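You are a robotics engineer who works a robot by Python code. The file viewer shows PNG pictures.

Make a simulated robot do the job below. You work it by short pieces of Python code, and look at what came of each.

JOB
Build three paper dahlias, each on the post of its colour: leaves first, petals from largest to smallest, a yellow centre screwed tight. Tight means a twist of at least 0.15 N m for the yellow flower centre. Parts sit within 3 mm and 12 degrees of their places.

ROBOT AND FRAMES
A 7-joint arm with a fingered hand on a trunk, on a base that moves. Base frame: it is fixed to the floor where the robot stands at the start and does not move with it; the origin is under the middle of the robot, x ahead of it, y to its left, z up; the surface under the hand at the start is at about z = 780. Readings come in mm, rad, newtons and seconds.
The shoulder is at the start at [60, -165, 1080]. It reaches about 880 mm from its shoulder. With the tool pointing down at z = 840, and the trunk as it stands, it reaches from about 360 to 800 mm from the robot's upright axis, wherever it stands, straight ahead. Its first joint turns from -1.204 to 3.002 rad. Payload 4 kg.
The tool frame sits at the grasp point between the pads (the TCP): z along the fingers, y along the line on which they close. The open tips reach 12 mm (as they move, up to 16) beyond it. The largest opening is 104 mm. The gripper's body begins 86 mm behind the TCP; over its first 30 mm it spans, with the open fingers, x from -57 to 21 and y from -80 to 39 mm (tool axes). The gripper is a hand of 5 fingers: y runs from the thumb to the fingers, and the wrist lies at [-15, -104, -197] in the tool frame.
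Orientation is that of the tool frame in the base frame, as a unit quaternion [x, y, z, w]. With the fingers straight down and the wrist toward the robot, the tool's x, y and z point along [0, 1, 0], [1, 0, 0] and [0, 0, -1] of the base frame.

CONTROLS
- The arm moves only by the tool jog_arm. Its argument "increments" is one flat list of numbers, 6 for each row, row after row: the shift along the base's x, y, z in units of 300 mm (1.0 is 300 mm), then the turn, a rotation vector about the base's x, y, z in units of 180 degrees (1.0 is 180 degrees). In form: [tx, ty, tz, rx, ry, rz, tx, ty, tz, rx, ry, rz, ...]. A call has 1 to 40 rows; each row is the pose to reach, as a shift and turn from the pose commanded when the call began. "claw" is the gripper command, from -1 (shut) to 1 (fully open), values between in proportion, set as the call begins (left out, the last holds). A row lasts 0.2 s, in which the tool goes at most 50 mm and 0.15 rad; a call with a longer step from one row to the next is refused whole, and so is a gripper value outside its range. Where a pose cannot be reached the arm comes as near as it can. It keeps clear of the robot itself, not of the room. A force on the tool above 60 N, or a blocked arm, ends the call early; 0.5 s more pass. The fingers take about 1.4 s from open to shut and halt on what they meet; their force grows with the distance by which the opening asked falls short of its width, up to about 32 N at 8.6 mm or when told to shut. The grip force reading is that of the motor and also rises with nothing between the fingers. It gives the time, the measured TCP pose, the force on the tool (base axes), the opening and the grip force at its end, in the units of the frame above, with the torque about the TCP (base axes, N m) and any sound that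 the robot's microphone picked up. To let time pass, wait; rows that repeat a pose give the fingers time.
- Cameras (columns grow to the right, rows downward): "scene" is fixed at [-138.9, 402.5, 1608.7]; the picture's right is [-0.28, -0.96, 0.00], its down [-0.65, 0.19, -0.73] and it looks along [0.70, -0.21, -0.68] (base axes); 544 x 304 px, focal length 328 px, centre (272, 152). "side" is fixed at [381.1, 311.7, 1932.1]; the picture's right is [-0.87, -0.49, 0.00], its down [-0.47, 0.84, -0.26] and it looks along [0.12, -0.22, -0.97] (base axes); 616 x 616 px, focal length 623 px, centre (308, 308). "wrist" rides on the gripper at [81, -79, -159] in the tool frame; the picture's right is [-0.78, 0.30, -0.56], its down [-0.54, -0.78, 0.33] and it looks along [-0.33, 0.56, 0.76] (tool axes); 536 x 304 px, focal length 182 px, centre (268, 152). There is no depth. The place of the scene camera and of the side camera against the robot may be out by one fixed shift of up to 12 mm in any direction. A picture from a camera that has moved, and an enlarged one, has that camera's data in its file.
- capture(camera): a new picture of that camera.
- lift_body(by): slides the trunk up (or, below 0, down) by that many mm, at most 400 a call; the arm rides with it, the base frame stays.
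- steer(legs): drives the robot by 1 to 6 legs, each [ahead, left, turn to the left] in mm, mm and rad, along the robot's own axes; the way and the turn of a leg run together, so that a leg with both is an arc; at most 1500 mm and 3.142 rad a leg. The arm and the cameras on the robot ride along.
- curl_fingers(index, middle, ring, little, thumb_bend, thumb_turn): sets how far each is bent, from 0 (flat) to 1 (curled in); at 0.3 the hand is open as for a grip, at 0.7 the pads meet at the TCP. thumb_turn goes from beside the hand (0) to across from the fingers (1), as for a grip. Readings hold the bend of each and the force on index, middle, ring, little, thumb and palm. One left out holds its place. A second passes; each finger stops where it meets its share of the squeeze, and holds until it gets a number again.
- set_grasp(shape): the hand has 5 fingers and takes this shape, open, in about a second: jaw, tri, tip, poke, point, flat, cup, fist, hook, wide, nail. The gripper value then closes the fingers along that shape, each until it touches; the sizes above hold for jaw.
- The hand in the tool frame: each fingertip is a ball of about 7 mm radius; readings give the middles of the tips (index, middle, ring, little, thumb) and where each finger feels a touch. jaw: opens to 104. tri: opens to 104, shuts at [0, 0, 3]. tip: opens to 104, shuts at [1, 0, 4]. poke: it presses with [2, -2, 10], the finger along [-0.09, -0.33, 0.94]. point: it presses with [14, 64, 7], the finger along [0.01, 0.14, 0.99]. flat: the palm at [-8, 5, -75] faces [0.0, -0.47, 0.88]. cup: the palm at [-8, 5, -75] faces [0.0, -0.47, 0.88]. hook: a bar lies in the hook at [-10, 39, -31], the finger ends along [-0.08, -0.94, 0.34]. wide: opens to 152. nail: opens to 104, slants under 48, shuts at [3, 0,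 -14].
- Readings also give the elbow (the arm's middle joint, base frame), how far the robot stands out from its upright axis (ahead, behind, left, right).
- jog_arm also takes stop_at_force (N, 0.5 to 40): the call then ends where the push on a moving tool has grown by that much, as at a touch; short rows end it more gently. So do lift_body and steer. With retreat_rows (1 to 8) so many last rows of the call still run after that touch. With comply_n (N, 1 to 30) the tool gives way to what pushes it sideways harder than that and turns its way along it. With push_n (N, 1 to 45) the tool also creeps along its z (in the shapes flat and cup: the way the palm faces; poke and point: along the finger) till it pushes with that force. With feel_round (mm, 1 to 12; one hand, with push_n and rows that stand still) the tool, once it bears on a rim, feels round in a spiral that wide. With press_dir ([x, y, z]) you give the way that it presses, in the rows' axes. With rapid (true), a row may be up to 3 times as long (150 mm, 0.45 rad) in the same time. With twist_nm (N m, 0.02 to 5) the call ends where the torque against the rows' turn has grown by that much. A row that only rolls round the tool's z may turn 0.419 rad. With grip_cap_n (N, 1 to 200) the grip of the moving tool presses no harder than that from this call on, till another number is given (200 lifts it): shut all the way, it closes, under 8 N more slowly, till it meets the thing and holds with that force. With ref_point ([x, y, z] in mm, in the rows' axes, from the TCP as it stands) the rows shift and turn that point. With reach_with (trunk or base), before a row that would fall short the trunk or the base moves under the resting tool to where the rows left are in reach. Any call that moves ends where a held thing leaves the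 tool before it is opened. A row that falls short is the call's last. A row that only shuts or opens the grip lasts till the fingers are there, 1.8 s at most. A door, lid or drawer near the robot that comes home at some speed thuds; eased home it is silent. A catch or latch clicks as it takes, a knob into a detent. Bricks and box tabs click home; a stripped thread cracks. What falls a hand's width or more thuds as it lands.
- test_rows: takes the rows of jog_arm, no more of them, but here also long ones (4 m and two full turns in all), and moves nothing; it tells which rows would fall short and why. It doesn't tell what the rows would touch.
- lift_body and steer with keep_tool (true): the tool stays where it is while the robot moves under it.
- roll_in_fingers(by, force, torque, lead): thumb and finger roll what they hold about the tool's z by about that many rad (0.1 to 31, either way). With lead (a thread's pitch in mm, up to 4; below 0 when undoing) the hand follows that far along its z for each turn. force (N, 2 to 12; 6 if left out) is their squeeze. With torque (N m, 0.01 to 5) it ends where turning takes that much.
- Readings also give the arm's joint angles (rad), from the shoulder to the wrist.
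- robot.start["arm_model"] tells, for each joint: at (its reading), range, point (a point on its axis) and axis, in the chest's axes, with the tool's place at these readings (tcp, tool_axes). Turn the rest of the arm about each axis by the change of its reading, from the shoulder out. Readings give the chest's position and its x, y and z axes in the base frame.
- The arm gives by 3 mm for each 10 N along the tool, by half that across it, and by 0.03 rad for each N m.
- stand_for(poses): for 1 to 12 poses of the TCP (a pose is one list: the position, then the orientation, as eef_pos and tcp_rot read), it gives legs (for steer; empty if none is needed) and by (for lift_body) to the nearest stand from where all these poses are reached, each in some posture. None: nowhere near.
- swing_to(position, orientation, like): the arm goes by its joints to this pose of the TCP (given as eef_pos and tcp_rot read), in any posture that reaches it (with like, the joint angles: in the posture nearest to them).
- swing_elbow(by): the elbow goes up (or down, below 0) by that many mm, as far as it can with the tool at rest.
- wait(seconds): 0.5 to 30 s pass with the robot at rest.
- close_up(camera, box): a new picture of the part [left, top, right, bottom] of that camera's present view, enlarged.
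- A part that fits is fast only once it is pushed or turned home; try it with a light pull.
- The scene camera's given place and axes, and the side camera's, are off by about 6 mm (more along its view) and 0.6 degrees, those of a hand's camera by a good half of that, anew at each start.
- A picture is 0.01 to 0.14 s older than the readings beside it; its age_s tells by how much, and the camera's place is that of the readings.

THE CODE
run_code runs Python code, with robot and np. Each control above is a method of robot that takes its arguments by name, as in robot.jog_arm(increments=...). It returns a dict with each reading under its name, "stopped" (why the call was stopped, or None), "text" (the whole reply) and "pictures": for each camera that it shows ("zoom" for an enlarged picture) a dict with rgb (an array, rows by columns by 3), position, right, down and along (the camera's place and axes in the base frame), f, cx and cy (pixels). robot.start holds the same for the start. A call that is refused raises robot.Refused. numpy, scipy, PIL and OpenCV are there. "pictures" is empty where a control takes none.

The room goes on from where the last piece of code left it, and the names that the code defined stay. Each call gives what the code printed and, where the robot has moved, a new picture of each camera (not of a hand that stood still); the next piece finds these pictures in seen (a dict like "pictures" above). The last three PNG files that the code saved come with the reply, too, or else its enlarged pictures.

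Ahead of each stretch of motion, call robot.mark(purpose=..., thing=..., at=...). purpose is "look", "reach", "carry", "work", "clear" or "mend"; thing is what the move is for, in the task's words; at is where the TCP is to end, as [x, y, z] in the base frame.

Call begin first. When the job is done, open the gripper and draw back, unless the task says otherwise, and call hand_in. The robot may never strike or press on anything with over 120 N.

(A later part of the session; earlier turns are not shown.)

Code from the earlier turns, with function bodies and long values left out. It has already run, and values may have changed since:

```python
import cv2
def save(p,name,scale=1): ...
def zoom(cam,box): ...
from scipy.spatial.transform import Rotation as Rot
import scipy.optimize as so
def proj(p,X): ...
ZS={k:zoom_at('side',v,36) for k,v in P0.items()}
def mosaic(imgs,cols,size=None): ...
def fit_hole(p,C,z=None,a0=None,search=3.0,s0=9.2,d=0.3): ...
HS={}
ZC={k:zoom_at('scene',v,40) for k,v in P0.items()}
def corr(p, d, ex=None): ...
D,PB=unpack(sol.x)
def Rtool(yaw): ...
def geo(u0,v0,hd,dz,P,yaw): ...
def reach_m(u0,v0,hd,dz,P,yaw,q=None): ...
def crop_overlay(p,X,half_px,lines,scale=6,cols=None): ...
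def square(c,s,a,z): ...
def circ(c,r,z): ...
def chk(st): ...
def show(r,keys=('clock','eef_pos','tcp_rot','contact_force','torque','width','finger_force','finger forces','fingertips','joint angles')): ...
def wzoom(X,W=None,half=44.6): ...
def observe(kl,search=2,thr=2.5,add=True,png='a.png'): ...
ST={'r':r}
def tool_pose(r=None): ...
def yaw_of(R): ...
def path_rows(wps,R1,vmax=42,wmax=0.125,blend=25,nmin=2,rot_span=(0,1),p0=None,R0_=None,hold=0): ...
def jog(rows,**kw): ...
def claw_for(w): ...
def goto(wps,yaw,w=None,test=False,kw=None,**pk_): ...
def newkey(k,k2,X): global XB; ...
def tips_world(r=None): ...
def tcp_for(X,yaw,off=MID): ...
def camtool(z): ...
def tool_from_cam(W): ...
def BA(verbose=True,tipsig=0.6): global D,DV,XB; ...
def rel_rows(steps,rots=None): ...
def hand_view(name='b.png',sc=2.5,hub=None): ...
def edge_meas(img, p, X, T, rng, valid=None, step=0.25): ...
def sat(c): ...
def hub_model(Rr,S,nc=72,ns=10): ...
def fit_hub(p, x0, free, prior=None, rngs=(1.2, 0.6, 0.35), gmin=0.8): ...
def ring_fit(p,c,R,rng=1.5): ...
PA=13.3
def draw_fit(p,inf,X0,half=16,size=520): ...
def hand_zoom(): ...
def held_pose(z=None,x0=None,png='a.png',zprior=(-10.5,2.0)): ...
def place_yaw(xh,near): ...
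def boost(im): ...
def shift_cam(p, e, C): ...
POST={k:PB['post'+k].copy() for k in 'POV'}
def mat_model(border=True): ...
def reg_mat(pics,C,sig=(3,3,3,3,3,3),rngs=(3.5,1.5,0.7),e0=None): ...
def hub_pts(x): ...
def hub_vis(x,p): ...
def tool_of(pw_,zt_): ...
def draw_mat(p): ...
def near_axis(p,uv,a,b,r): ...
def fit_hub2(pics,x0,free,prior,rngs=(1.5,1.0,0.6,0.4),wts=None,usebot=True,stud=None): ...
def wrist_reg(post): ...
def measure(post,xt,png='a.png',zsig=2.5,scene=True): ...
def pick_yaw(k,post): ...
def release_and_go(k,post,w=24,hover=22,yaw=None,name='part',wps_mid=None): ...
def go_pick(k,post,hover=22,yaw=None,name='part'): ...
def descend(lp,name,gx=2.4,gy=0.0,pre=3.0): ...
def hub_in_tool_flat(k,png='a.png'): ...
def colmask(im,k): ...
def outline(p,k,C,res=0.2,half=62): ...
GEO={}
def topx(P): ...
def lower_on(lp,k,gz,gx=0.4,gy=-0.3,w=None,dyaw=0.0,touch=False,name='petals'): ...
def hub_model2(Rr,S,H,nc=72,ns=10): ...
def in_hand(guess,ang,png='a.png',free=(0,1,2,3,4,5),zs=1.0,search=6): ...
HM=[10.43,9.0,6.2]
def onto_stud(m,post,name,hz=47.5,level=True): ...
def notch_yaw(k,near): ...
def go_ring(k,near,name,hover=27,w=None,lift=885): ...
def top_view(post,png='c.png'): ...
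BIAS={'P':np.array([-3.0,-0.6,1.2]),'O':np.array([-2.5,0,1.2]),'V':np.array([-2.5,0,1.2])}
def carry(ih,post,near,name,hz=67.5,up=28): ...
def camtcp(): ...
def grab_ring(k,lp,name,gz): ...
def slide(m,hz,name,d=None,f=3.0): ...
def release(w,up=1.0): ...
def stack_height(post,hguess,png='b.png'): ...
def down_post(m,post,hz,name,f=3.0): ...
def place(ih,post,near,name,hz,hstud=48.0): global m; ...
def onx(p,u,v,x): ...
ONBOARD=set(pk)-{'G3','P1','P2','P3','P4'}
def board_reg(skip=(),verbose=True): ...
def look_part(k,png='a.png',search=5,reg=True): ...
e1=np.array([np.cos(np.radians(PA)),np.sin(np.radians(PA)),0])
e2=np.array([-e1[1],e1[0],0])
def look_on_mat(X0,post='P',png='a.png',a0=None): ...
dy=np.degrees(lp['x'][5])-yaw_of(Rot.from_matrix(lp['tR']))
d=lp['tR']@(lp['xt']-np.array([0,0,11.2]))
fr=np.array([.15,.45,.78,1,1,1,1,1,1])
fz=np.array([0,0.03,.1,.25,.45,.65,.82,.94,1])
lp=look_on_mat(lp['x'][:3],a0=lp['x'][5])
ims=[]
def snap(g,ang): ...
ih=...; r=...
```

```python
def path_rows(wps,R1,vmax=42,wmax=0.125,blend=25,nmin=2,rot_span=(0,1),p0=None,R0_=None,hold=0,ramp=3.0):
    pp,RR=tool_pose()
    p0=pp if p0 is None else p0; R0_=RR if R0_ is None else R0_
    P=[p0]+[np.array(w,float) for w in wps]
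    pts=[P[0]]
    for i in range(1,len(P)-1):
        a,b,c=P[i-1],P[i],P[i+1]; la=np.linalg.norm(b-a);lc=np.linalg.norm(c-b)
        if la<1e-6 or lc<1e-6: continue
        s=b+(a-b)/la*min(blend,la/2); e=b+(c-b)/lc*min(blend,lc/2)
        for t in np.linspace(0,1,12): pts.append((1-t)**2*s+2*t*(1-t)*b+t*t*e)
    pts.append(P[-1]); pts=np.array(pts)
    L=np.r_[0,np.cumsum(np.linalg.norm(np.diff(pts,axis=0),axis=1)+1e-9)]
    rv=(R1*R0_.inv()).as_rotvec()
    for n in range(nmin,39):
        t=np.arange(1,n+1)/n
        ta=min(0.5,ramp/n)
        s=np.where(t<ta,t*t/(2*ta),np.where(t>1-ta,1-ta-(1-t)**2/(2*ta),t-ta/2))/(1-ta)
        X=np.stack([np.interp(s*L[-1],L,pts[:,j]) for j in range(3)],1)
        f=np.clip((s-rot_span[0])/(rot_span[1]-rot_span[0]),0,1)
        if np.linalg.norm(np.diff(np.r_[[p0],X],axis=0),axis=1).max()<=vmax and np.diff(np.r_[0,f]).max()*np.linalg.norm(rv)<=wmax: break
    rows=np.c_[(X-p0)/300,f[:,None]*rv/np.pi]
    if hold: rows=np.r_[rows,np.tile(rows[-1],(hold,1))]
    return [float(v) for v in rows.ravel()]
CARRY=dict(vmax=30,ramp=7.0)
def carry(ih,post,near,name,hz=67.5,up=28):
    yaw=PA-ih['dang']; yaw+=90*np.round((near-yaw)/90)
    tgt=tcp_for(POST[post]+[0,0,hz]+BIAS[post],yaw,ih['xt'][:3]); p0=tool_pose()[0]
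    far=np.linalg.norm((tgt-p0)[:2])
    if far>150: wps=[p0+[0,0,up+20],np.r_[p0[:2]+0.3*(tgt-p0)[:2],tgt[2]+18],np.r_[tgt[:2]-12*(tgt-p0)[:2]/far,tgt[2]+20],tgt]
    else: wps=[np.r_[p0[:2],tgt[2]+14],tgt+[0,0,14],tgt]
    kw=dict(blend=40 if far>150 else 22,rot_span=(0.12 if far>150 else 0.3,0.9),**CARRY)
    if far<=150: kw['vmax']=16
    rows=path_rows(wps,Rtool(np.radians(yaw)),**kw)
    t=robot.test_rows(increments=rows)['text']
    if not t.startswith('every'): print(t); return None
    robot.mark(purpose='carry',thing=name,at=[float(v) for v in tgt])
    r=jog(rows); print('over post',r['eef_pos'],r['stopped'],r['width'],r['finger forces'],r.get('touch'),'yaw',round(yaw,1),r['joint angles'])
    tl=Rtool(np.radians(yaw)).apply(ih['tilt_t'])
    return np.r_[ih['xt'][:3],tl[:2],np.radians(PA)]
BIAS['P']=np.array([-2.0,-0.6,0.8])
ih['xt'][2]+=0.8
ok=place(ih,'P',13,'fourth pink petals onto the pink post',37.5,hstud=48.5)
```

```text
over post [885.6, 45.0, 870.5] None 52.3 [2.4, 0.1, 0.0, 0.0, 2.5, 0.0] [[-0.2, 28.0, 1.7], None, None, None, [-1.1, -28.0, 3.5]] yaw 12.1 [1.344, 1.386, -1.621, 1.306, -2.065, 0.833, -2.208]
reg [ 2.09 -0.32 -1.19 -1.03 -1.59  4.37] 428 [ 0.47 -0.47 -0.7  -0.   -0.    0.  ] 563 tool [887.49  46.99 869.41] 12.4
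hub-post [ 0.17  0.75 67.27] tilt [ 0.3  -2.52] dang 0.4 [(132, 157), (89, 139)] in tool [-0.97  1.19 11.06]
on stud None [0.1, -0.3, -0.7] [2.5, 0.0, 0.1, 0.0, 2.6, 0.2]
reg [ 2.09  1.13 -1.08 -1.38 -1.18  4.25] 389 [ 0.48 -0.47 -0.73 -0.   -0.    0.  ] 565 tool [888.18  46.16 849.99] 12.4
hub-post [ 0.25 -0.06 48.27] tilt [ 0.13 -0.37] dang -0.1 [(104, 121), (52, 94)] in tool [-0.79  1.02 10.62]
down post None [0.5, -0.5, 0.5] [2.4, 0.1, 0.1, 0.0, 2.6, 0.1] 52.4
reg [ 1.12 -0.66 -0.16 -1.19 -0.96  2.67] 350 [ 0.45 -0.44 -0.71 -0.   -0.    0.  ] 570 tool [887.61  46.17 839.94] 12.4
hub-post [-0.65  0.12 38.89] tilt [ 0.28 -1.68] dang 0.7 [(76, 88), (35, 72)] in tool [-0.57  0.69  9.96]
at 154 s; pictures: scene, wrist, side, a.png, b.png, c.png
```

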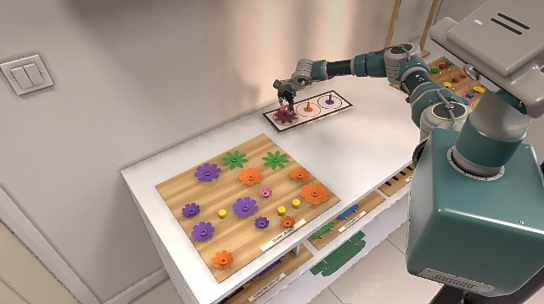

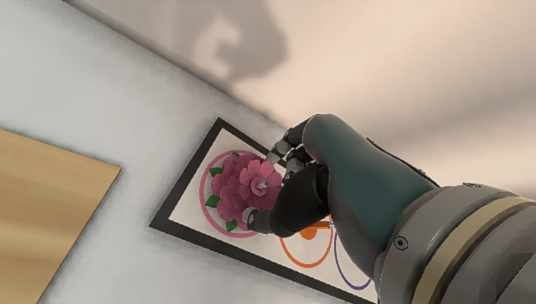

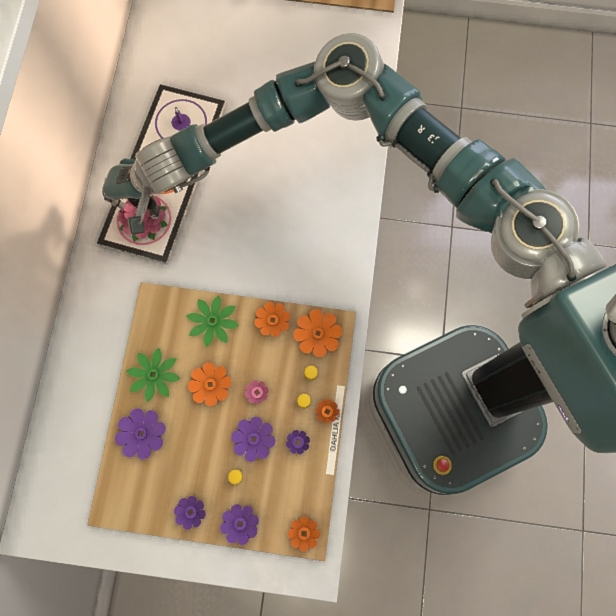

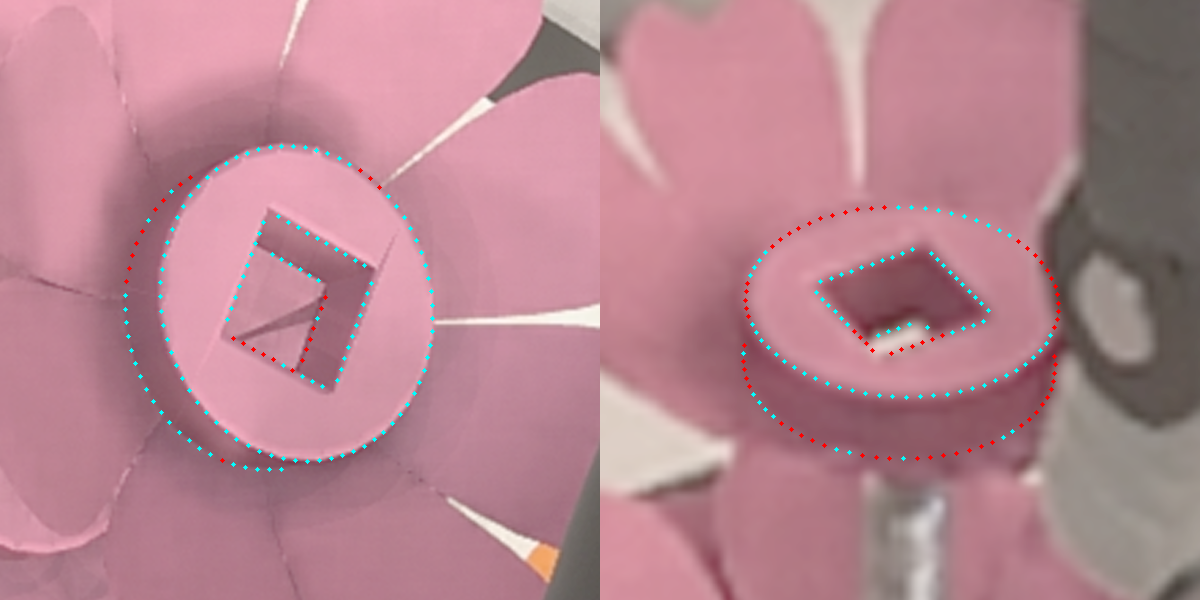

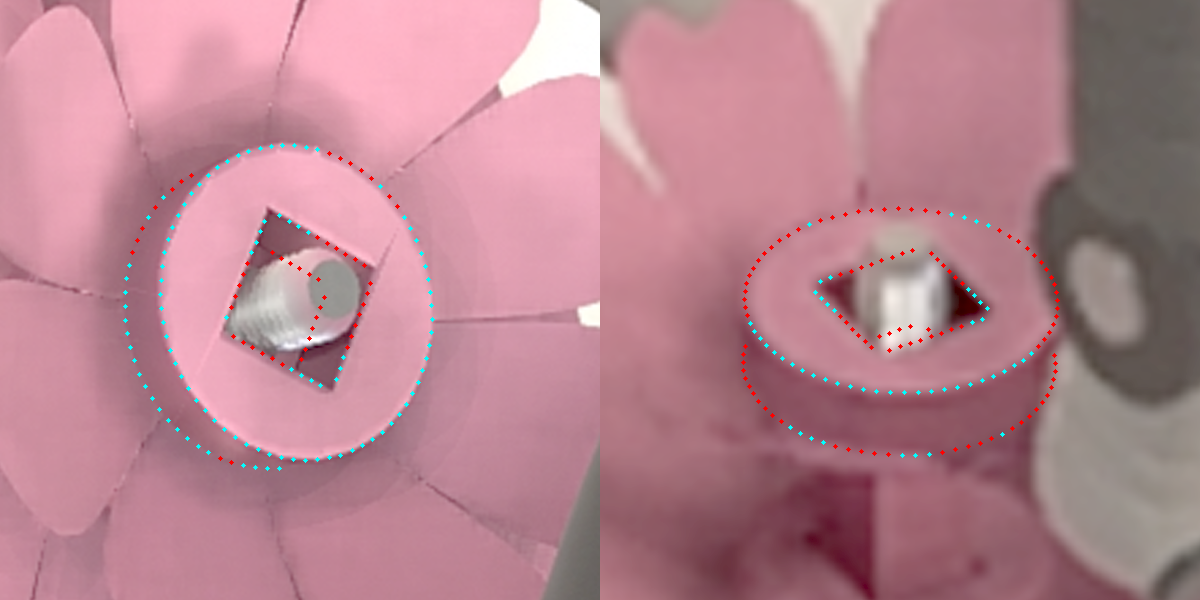

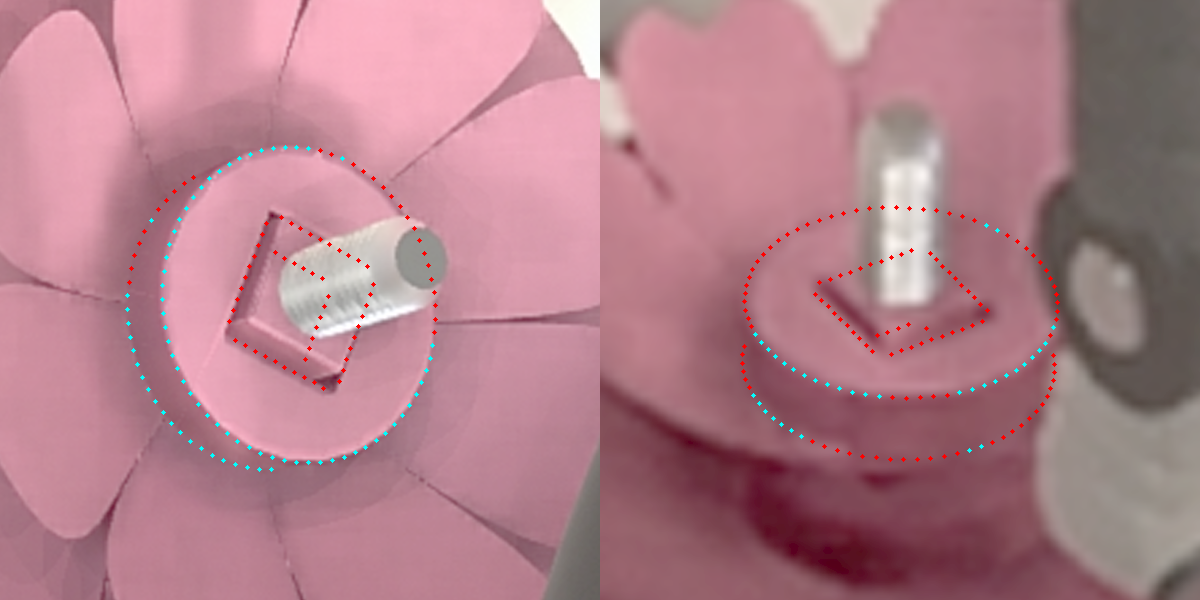

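```python
def ring_yaw(k,near):
    a=GEO[k]['a']+(0 if int(k[1])>=4 else 22.5); return a+45*np.round((near-a)/45)
def go_ring(k,near,name,hover=27,lift=885,w=None):
    yaw=ring_yaw(k,near)
    tgt=tcp_for(PB[k]+[0,0,hover],yaw,[0,0,7.5]); p0=tool_pose()[0]
    wps=[np.r_[p0[:2],max(lift,p0[2]+25)],np.r_[tgt[:2],865],tgt]
    rows=path_rows(wps,Rtool(np.radians(yaw)),blend=22,rot_span=(0.15,0.92))
    t=robot.test_rows(increments=rows)['text']
    if not t.startswith('every'): print(t); return None
    robot.mark(purpose='reach',thing=name,at=[float(v) for v in tgt])
    r=jog(rows); print('at',r['eef_pos'],r['stopped'],'yaw',round(yaw,1),r['joint angles']); return r
release(62)
h=stack_height('P',34.6,png='c.png')
if h<36.5:
    r=go_ring('P5',42,'smallest pink petals')
    if r: lp=look_part('P5',png='b.png')
```

```text
open 62.9 [-1.0, 0.0, -0.6] None [0.0, 0.1, 0.1, 0.0, 0.1, 0.0] [0.9, 38.0, 3.2] [-0.4, -38.7, 3.5]
stack top [-0.01  0.27 34.88] 77 89
at [522.4, 230.8, 823.8] None yaw 42.2 [1.253, 1.089, -1.74, 2.15, -2.627, 1.213, -1.567]
board reg ['O3', 'V1', 'V2', 'V3', 'V4', 'V5'] [ 1.7  -0.08 -0.2   0.46 -0.64  0.82] sd z 0.12 res 0.5
P5 seen-off [0.01 0.01] dz by size 0.75 ang -25.1 -25.4 score 7.3 154 156 in tool [ 0.69 -1.17 31.88] tool [523.8  231.94 822.25] eef [522.4, 230.8, 823.8]
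at 159 s; pictures: scene, wrist, side, c.png, b.png
```

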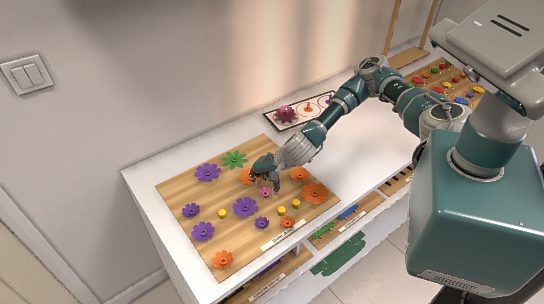

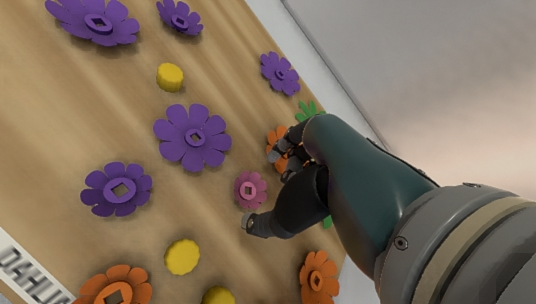

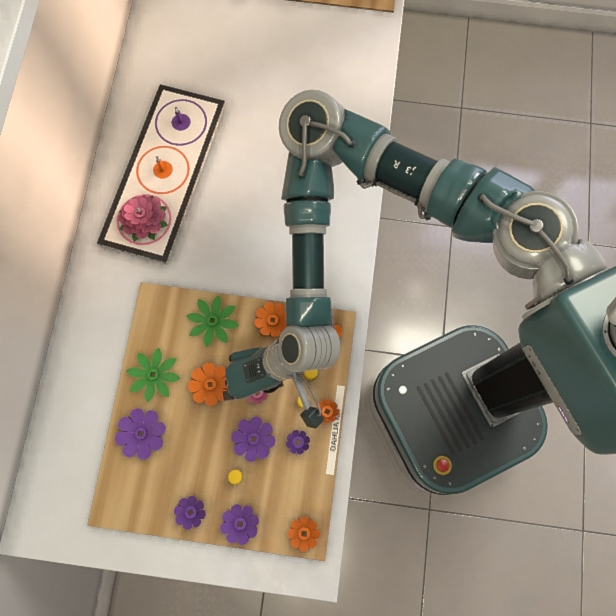

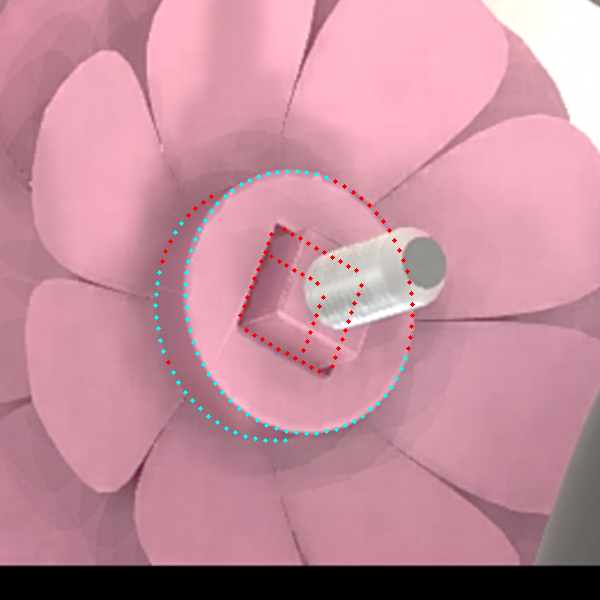

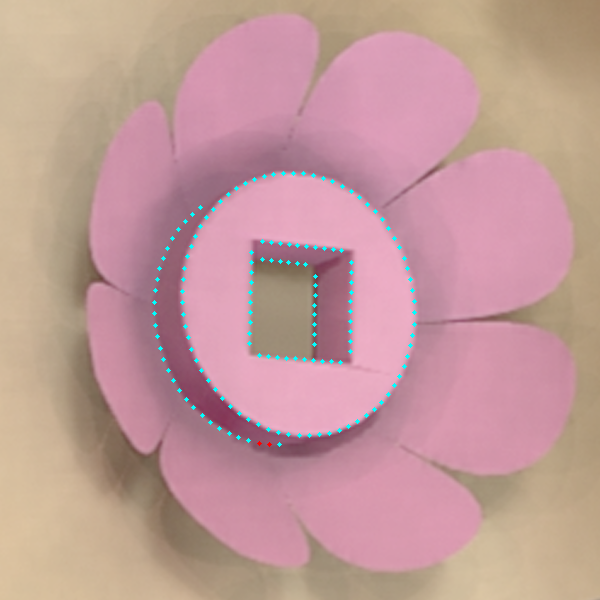

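```python
def grab_small(k,lp,name,gz=11.3,cap=3):
    sz=int(k[1]); R_={4:28,5:22}[sz]; ty=yaw_of(Rot.from_matrix(lp['tR']))
    da=(np.degrees(lp['x'][5]-HS[k][2])+45)%90-45
    dyaw=(GEO[k]['a']+da-ty+22.5)%45-22.5
    lower_on(lp,k,gz+0.5,w=2*R_+11,dyaw=dyaw,name=name,gx=0.0,gy=0.3)
    l2=look_part(k,png=None)
    d=l2['tR']@(l2['xt']-np.array([0,0.3,gz])); print('trim',d)
    if np.linalg.norm(d)>4 or not l2['good']: return None
    if np.linalg.norm(d)>1.2: jog(rel_rows([d*0.7,d])); d=0*d
    r=jog(rel_rows([d]*5),claw=claw_for(2*R_-16),grip_cap_n=cap)
    print('shut',r['stopped'],r['width'],r['contact_force'],r['finger forces'],r.get('touch'),r['fingertips'][0],r['fingertips'][4])
    ih=in_hand([0,0.3,gz-0.8],l2['x'][5],zs=1.5); ih['xt'][2]+=0.8
    return ih
ih=grab_small('P5',lp,'smallest pink petals')
z=zoom('wrist',[225,145,315,225]); save(boost(z['rgb']),'b.png',2.5)
```

```text
down [520.6, 230.2, 804.8] [0.5, 0.0, -0.2] [0.1, 0.0, 0.0, 0.0, 0.1, 0.1] None None [-0.1, 33.6, 4.1] [0.0, -35.3, 2.9]
board reg ['V1', 'V2', 'V5'] [ 0.75  0.3  -0.19  0.23 -0.56  1.81] sd z 0.33 res 0.4
P5 seen-off [ 0.24 -0.1 ] dz by size 1.04 ang -25.2 -25.4 score 6.6 154 157 in tool [ 0.12  0.67 12.27] tool [522.16 231.02 802.64] eef [520.6, 230.2, 804.8]
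trim [ 0.19  0.33 -0.97]
shut None 40.4 [-0.3, 0.6, 0.2] [3.0, 0.1, 0.0, 0.1, 3.0, 0.0] [[0.7, 20.4, 2.6], None, None, None, [0.9, -22.5, 3.5]] [-0.4, 26.1, 4.1] [1.1, -29.6, 2.4]
in hand [ 1.48 -0.08 10.26] tilt [-0.06  0.89] hole-yaw 22.5 [10.43  9.    6.2 ] score 6.9 155 157
at 162 s; pictures: scene, wrist, side, a.png, b.png
```

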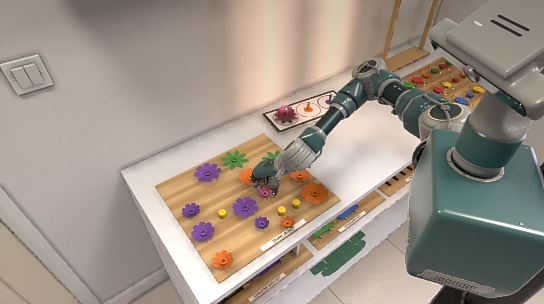

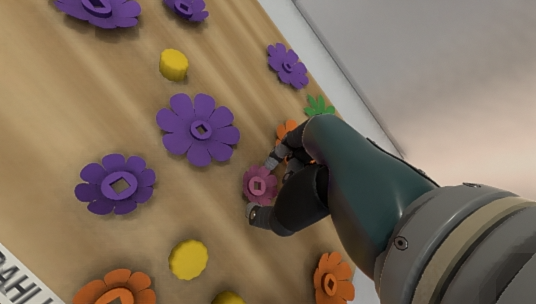

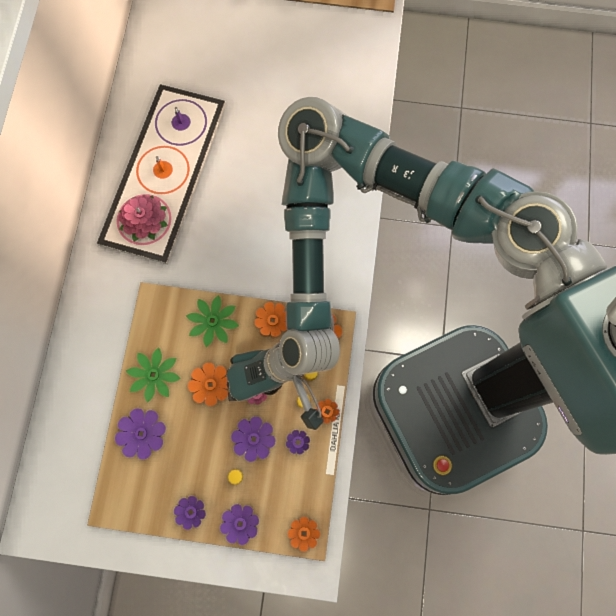

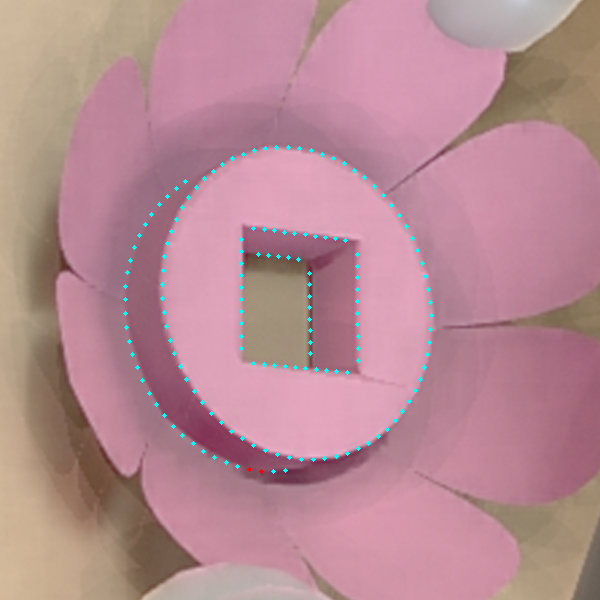

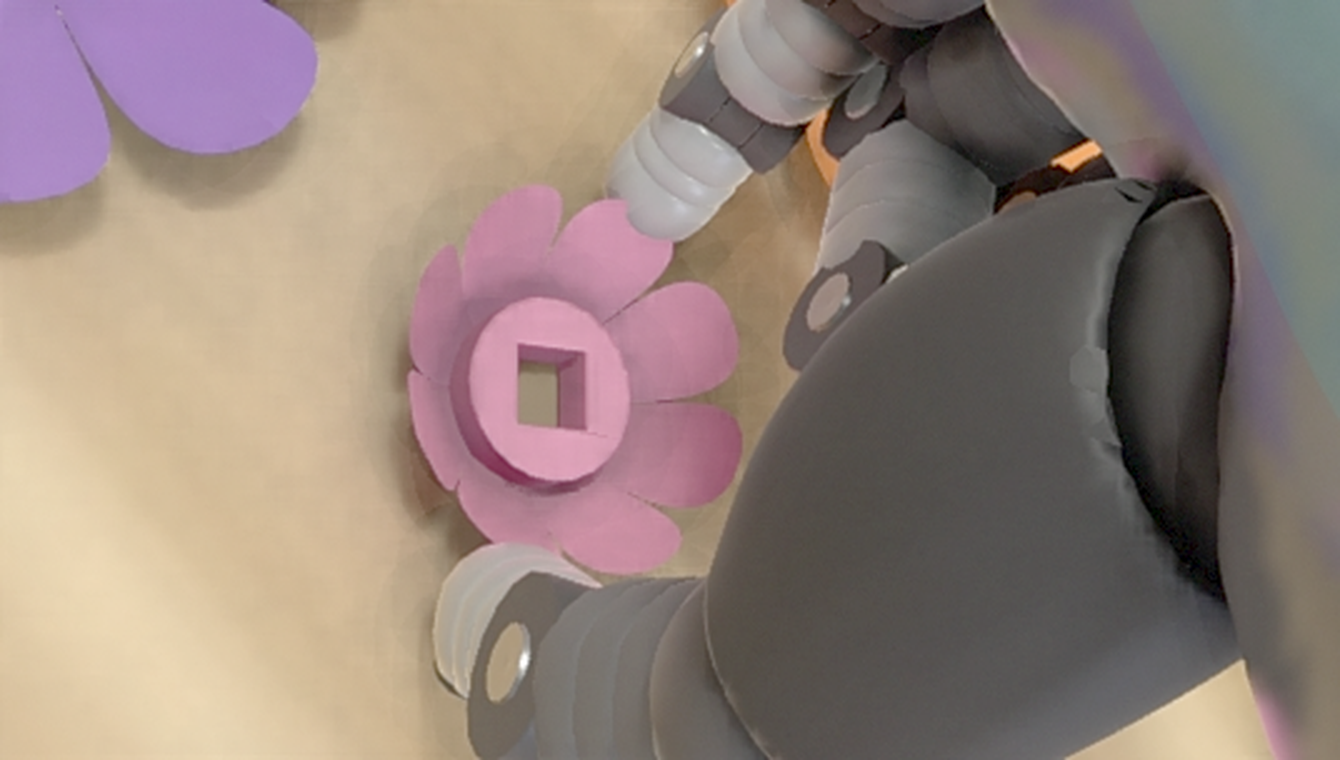

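```python
ONBOARD.discard('P5')
ok=place(ih,'P',-9,'smallest pink petals onto the pink post',42.8,hstud=48.8)
```

```text
over post [886.2, 43.6, 870.6] None 39.4 [2.8, 0.0, 0.0, 0.1, 2.7, 0.0] [[1.9, 20.5, 2.8], None, None, None, [1.6, -23.5, 4.7]] yaw -9.2 [1.353, 1.314, -1.623, 1.302, -2.225, 1.077, -1.784]
reg [ 2.12  0.49 -0.97 -1.17 -0.12  4.13] 317 [ 0.52 -0.43 -0.75 -0.   -0.    0.  ] 573 tool [888.7   45.59 869.86] -8.4
hub-post [ 0.99  1.68 67.12] tilt [-1.44 -1.8 ] dang -1.1 [(144, 157), (34, 72)] in tool [ 1.84  0.59 11.67]
on stud None [0.1, -0.9, 0.6] [2.9, 0.1, 0.0, 0.1, 2.7, 0.0]
reg [ 0.97  0.58 -0.82 -3.56 -0.56  3.16] 278 [ 0.59 -0.48 -0.8  -0.   -0.    0.  ] 573 tool [886.22  43.56 851.44] -8.3
hub-post [-1.85 -0.05 48.85] tilt [-0.95 -0.23] dang -2.1 [(119, 123), (24, 53)] in tool [ 1.93  0.52 11.54]
down post None [-0.2, -0.3, -0.4] [2.7, 0.0, 0.1, 0.1, 2.9, 0.1] 39.4
reg [ 2.08  0.79 -0.17 -2.54 -1.62  4.33] 278 [ 0.54 -0.47 -0.78 -0.   -0.    0.  ] 568 tool [888.4   43.16 845.18] -8.4
hub-post [ 0.39 -0.45 42.37] tilt [-1.21 -0.63] dang -3.5 [(112, 117), (21, 55)] in tool [ 1.93  0.58 11.75]
at 171 s; pictures: scene, wrist, side, a.png, b.png, c.png
```

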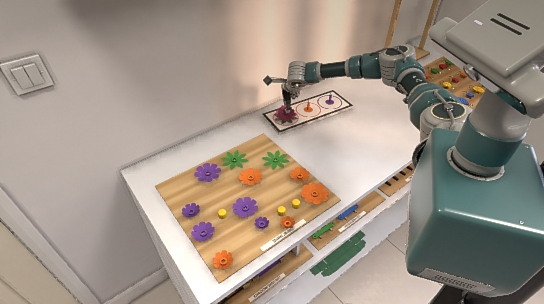

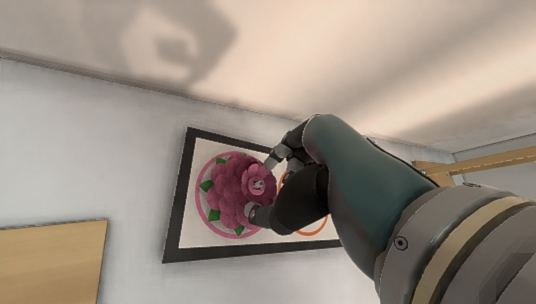

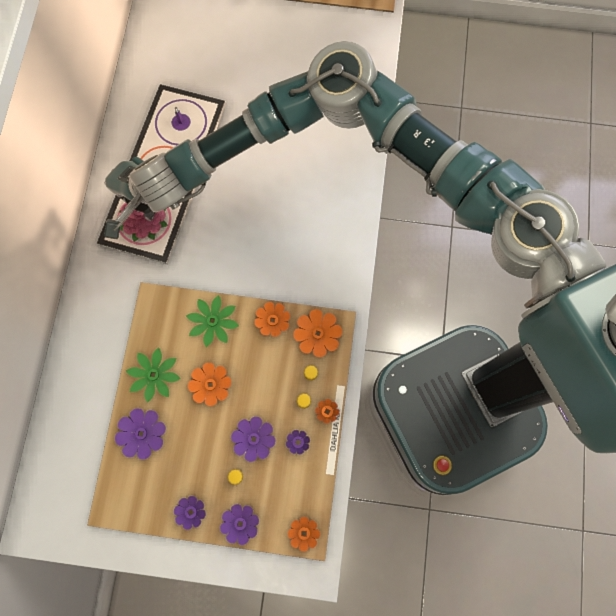

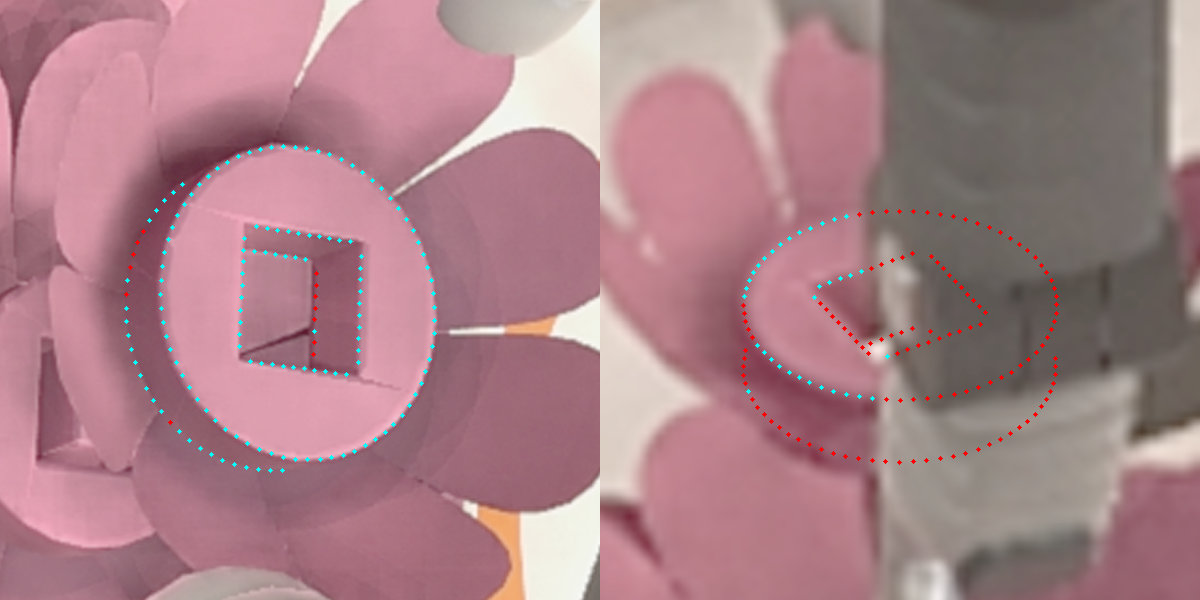

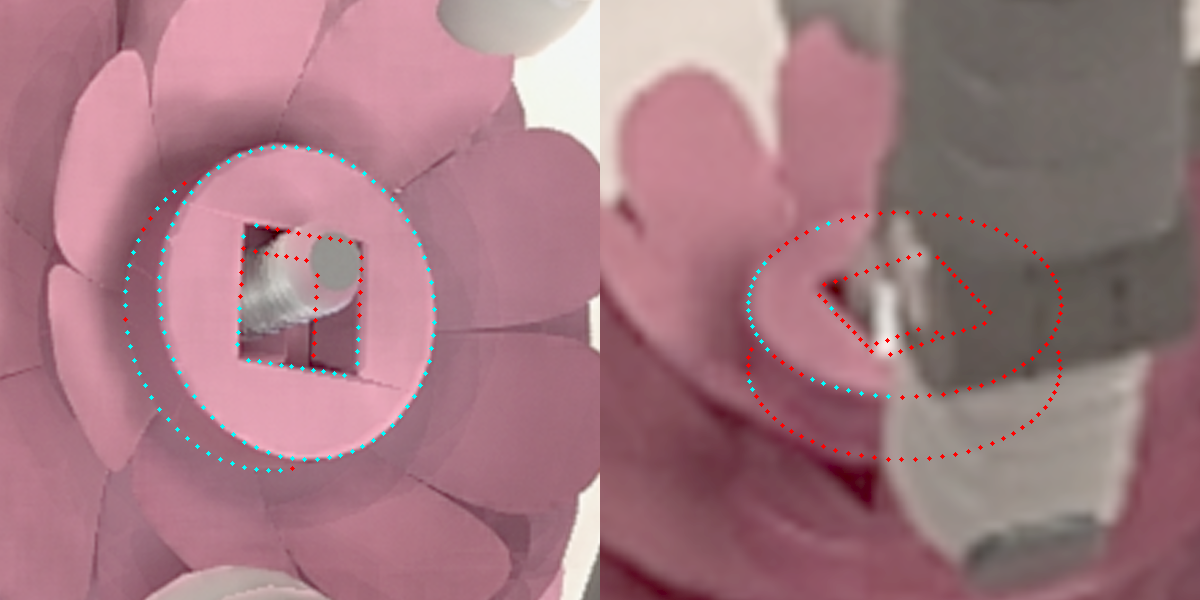

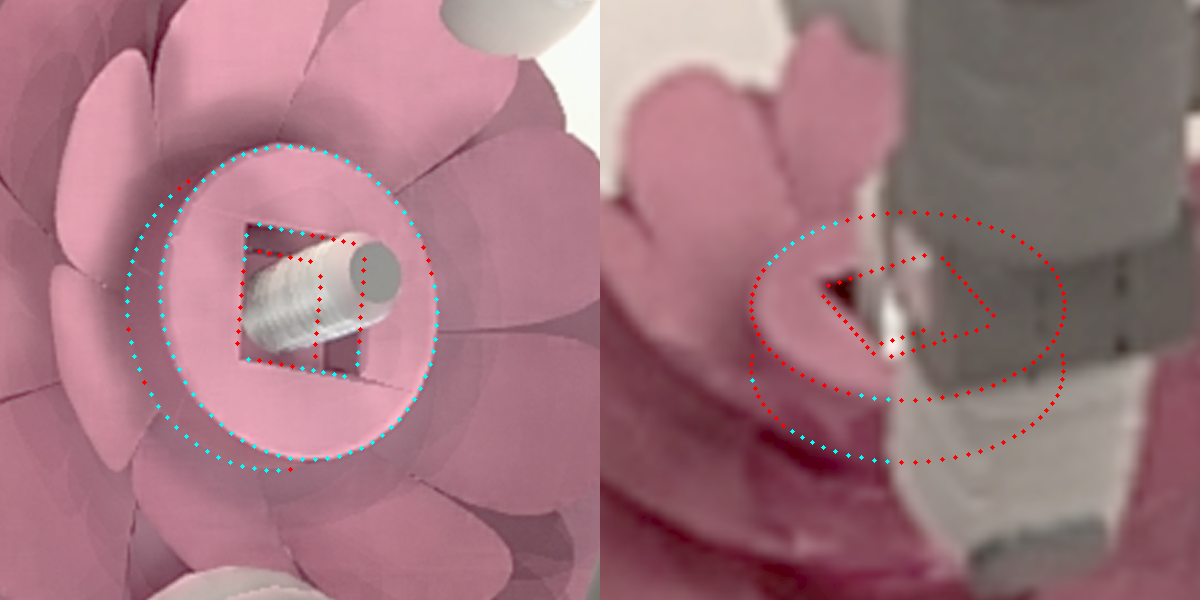

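```python
release(52)
h=stack_height('P',41.6,png='c.png')
ims=[]
for k in ('Y1','Y2','Y3'):
    ps=corr(ZS[k],D['side']); pc=corr(ZC[k],D['scene']); ZB=790.37-6.6
    data=[]
    for p in (ps,pc):
        m_=colmask(p['rgb'],'Y').astype(np.uint8); m_=cv2.morphologyEx(m_,cv2.MORPH_CLOSE,np.ones((5,5)))
        n,labm,st_,cen=cv2.connectedComponentsWithStats(m_); u,v=proj(p,PB[k])
        l=1+np.argmin([np.hypot(*(c_-[u,v]))+(1e4 if s_[4]<800 else 0) for c_,s_ in zip(cen[1:],st_[1:])])
        cs,_=cv2.findContours((labm==l).astype(np.uint8),cv2.RETR_EXTERNAL,cv2.CHAIN_APPROX_NONE); data.append(max(cs,key=len)[:,0]+0.5)
    th=np.radians(np.arange(0,360,6)); N=np.c_[np.cos(th),np.sin(th)]
    def res(x):
        P=np.r_[circ(x,x[2],ZB),circ(x,x[2],ZB+x[3])]
        return np.concatenate([((proj(p,P)@N.T).max(0)-(c_@N.T).max(0)-0.5)/p['f']*1150 for p,c_ in zip((ps,pc),data)])
    x=so.least_squares(res,[*PB[k][:2],13,20],loss='soft_l1',f_scale=.3).x; print(k,x); PB[k]=np.array([x[0],x[1],ZB+x[3]])
    for p in (ps,pc):
        hp=24*p['f']/((PB[k]-p['position'])@p['along'])
        ims.append(cv2.resize(crop_overlay(p,PB[k]-[0,0,9],hp,[circ(x,x[2],ZB),circ(x,x[2],ZB+x[3])],scale=200/hp),(400,400)))
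save(mosaic(ims[::2]+ims[1::2],3),'a.png')
```

```text
open 49.9 [-0.7, -0.7, -0.1] None [0.0, 0.0, 0.1, 0.0, 0.0, 0.0] [0.0, 31.6, 4.1] [0.5, -34.2, 3.1]
stack top [-0.18  0.07 42.65] 109 117
Y1 [453.31 152.34  12.86  17.29]
Y2 [439.39 203.75  12.87  17.23]
Y3 [480.07 379.5   12.87  17.38]
at 172 s; pictures: scene, wrist, side, c.png, a.png
```

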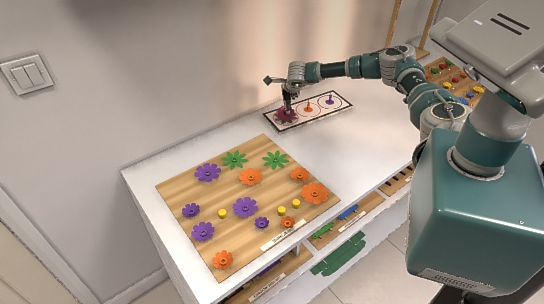

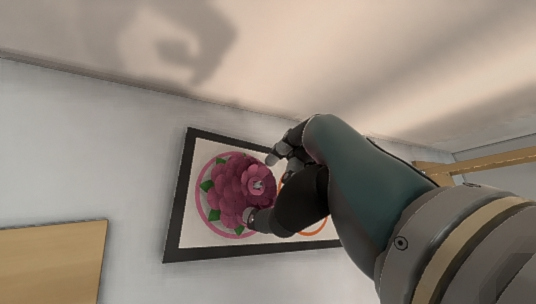

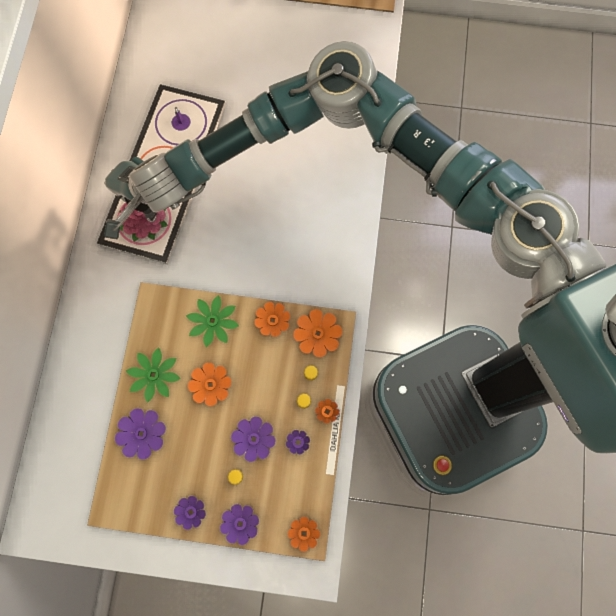

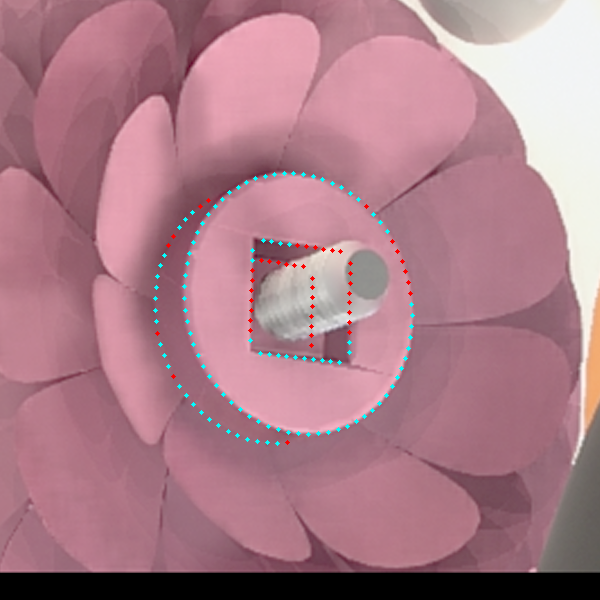

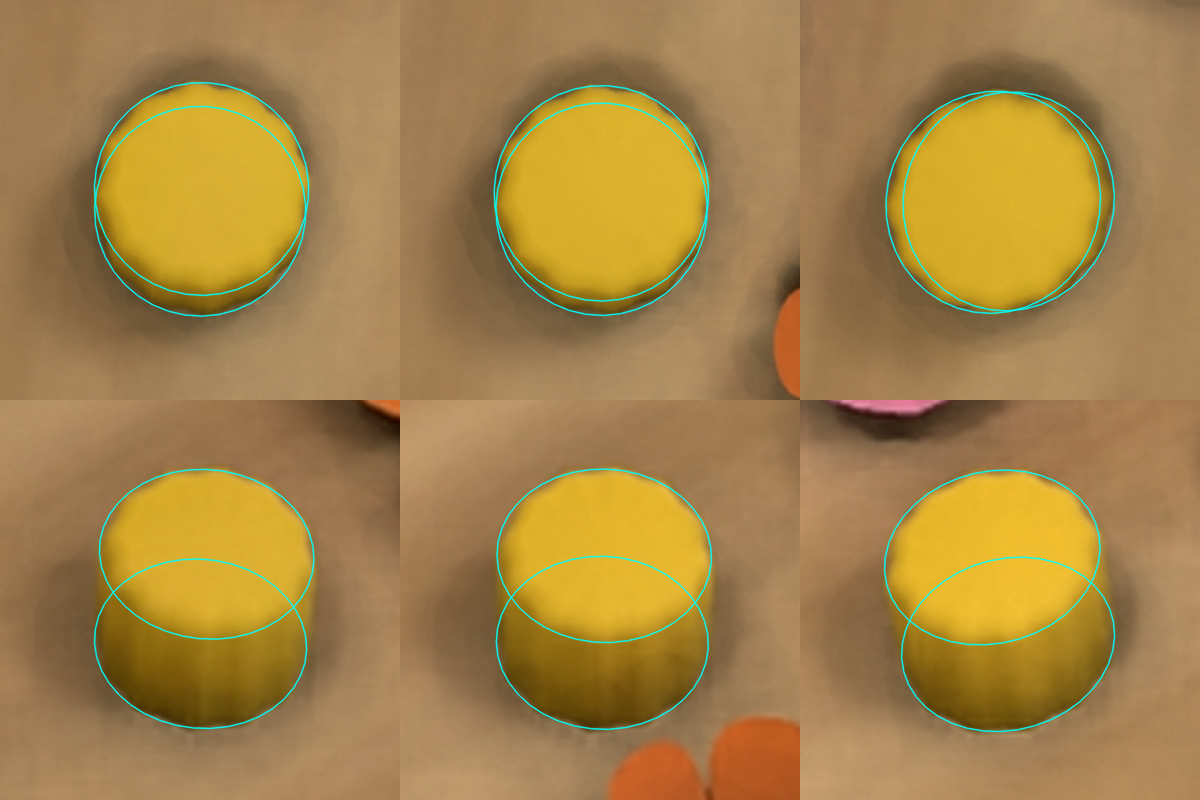

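```python
KR,KH=12.87,17.3
def knob_pts(x):
    th=np.linspace(0,2*np.pi,48,endpoint=False); c=np.c_[KR*np.cos(th),KR*np.sin(th),0*th]
    R=Rot.from_rotvec([x[3],x[4],0]).as_matrix()
    return np.r_[c,c-[0,0,KH]]@R.T+x[:3]
def ymask(im):
    hsv=cv2.cvtColor(im,cv2.COLOR_RGB2HSV).astype(int); h,s,v=hsv[...,0],hsv[...,1],hsv[...,2]
    return (h>16)&(h<33)&(s>160)&(v>35)
def fit_knob(pics,x0,free,prior,fingers=None):
    th=np.radians(np.arange(0,360,5)); N=np.c_[np.cos(th),np.sin(th)]; data=[]; x=np.array(x0,float); free=list(free)
    for p in pics:
        m_=ymask(p['rgb']).astype(np.uint8); m_=cv2.morphologyEx(m_,cv2.MORPH_OPEN,np.ones((3,3)))
        ppm=p['f']/((x[:3]-p['position'])@p['along'])
        roi=np.zeros_like(m_); cv2.fillConvexPoly(roi,cv2.convexHull(proj(p,knob_pts(x)).astype(np.int32)),1); k_=int(5*ppm)*2+1
        m_&=cv2.dilate(roi,np.ones((k_,k_)))
        ys,xs=np.nonzero(m_); P=np.c_[xs,ys]+0.5
        if len(P)<50: data.append(None); continue
        P=P[cv2.convexHull(P.astype(np.float32),returnPoints=False)[:,0]]
        S=P@N.T; ext=P[S.argmax(0)]; ok=np.ones(len(N),bool)
        if fingers is not None:
            for a,b,rad in fingers: ok&=~near_axis(p,ext,a,b,rad)
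        data.append((S.max(0)+0.5,ok,ppm,ext))
    def res(y):
        xx=x.copy(); xx[free]=y; K=knob_pts(xx)
        return np.concatenate([((proj(p,K)@N.T).max(0)-d[0])/d[2]*d[1]/0.25 for p,d in zip(pics,data) if d]+[[(xx[i]-m)/s for i,(m,s) in prior.items()]])
    for loss in ('soft_l1','cauchy'):
        sol=so.least_squares(res,x[free],loss=loss,x_scale=np.array([1,1,1,.05,.05])[free]); x[free]=sol.x
    ims=[]; ns=[]
    for p,d in zip(pics,data):
        K=knob_pts(x); hp=24*p['f']/((x[:3]-p['position'])@p['along']); c=x[:3]-[0,0,8]
        im=crop_overlay(p,c,hp,[np.r_[K[:48],K[:1]],np.r_[K[48:],K[48:49]]],scale=300/hp)
        if d:
            u,v=proj(p,c); o=np.array([int(u-hp),int(v-hp)]); rr=((proj(p,K)@N.T).max(0)-d[0])/d[2]
            for e_,k_ in zip(d[3],d[1]): cv2.circle(im,tuple(int(t) for t in (e_-o)*300/hp),3,(0,0,255) if k_ else (255,0,0),-1)
            ns.append((int((d[1]&(np.abs(rr)<.4)).sum()),int(d[1].sum())))
        ims.append(cv2.resize(im,(600,600)))
    return x,ns,mosaic(ims,len(ims))
def finger_caps(tp,tR,w=None):
    w=ST['r']['width'] if w is None else w; y=w/2+7.5
    f=lambda v:tp+tR@np.array(v,float)
    return [(f([0,y,3.8]),f([0,y+10,-9]),8.2),(f([0,-y,3]),f([0,-y-9,-16]),10.5),(f([0,-y-9,-16]),f([0,-45,-45]),13)]
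def look_knob(k,png='a.png'):
    zh=wzoom(PB[k]-[0,0,6]); pc=corr(zh,D['wrist']); e,C,sd=board_reg(); pc=shift_cam(pc,e,C); tp,tR=tool_of(pc,camtool(zh))
    x,ns,im=fit_knob([pc],[*PB[k],0,0],[0,1],{},finger_caps(tp,tR)); xt=(x[:3]-tp)@tR
    print(k,'seen-off',x[:2]-PB[k][:2],ns,'in tool',xt)
    if png: save(im,png)
    return dict(x=x,xt=xt,tp=tp,tR=tR,good=ns[0][0]>25)
def go_over(X,yaw,name,w=None,lift=885,mid=865):
    tgt=np.array(X,float); p0=tool_pose()[0]
    wps=[np.r_[p0[:2],max(lift,p0[2]+25)],np.r_[tgt[:2],max(mid,tgt[2]+30)],tgt]
    rows=path_rows(wps,Rtool(np.radians(yaw)),blend=22,rot_span=(0.15,0.92))
    t=robot.test_rows(increments=rows)['text']
    if not t.startswith('every'): print(t); return None
    robot.mark(purpose='reach',thing=name,at=[float(v) for v in tgt])
    r=jog(rows); print('at',r['eef_pos'],r['stopped'],'yaw',round(yaw,1),r['joint angles']); return r
r=go_over(PB['Y3']+[0,0,26],10,'yellow centre for the pink dahlia')
lk=look_knob('Y3')
top_view('P')
```

```text
at [481.1, 381.0, 826.2] None yaw 10 [1.326, 0.473, -1.696, 1.642, -2.388, 1.642, -1.094]
board reg ['V1', 'V3', 'V4'] [-0.18  0.85 -0.83 -0.32 -0.36  1.68] sd z 0.38 res 0.7
Y3 seen-off [ 0.02 -0.01] [(72, 72)] in tool [-1.37 -2.33 25.59]
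at 176 s; pictures: scene, wrist, side, a.png, c.png
```

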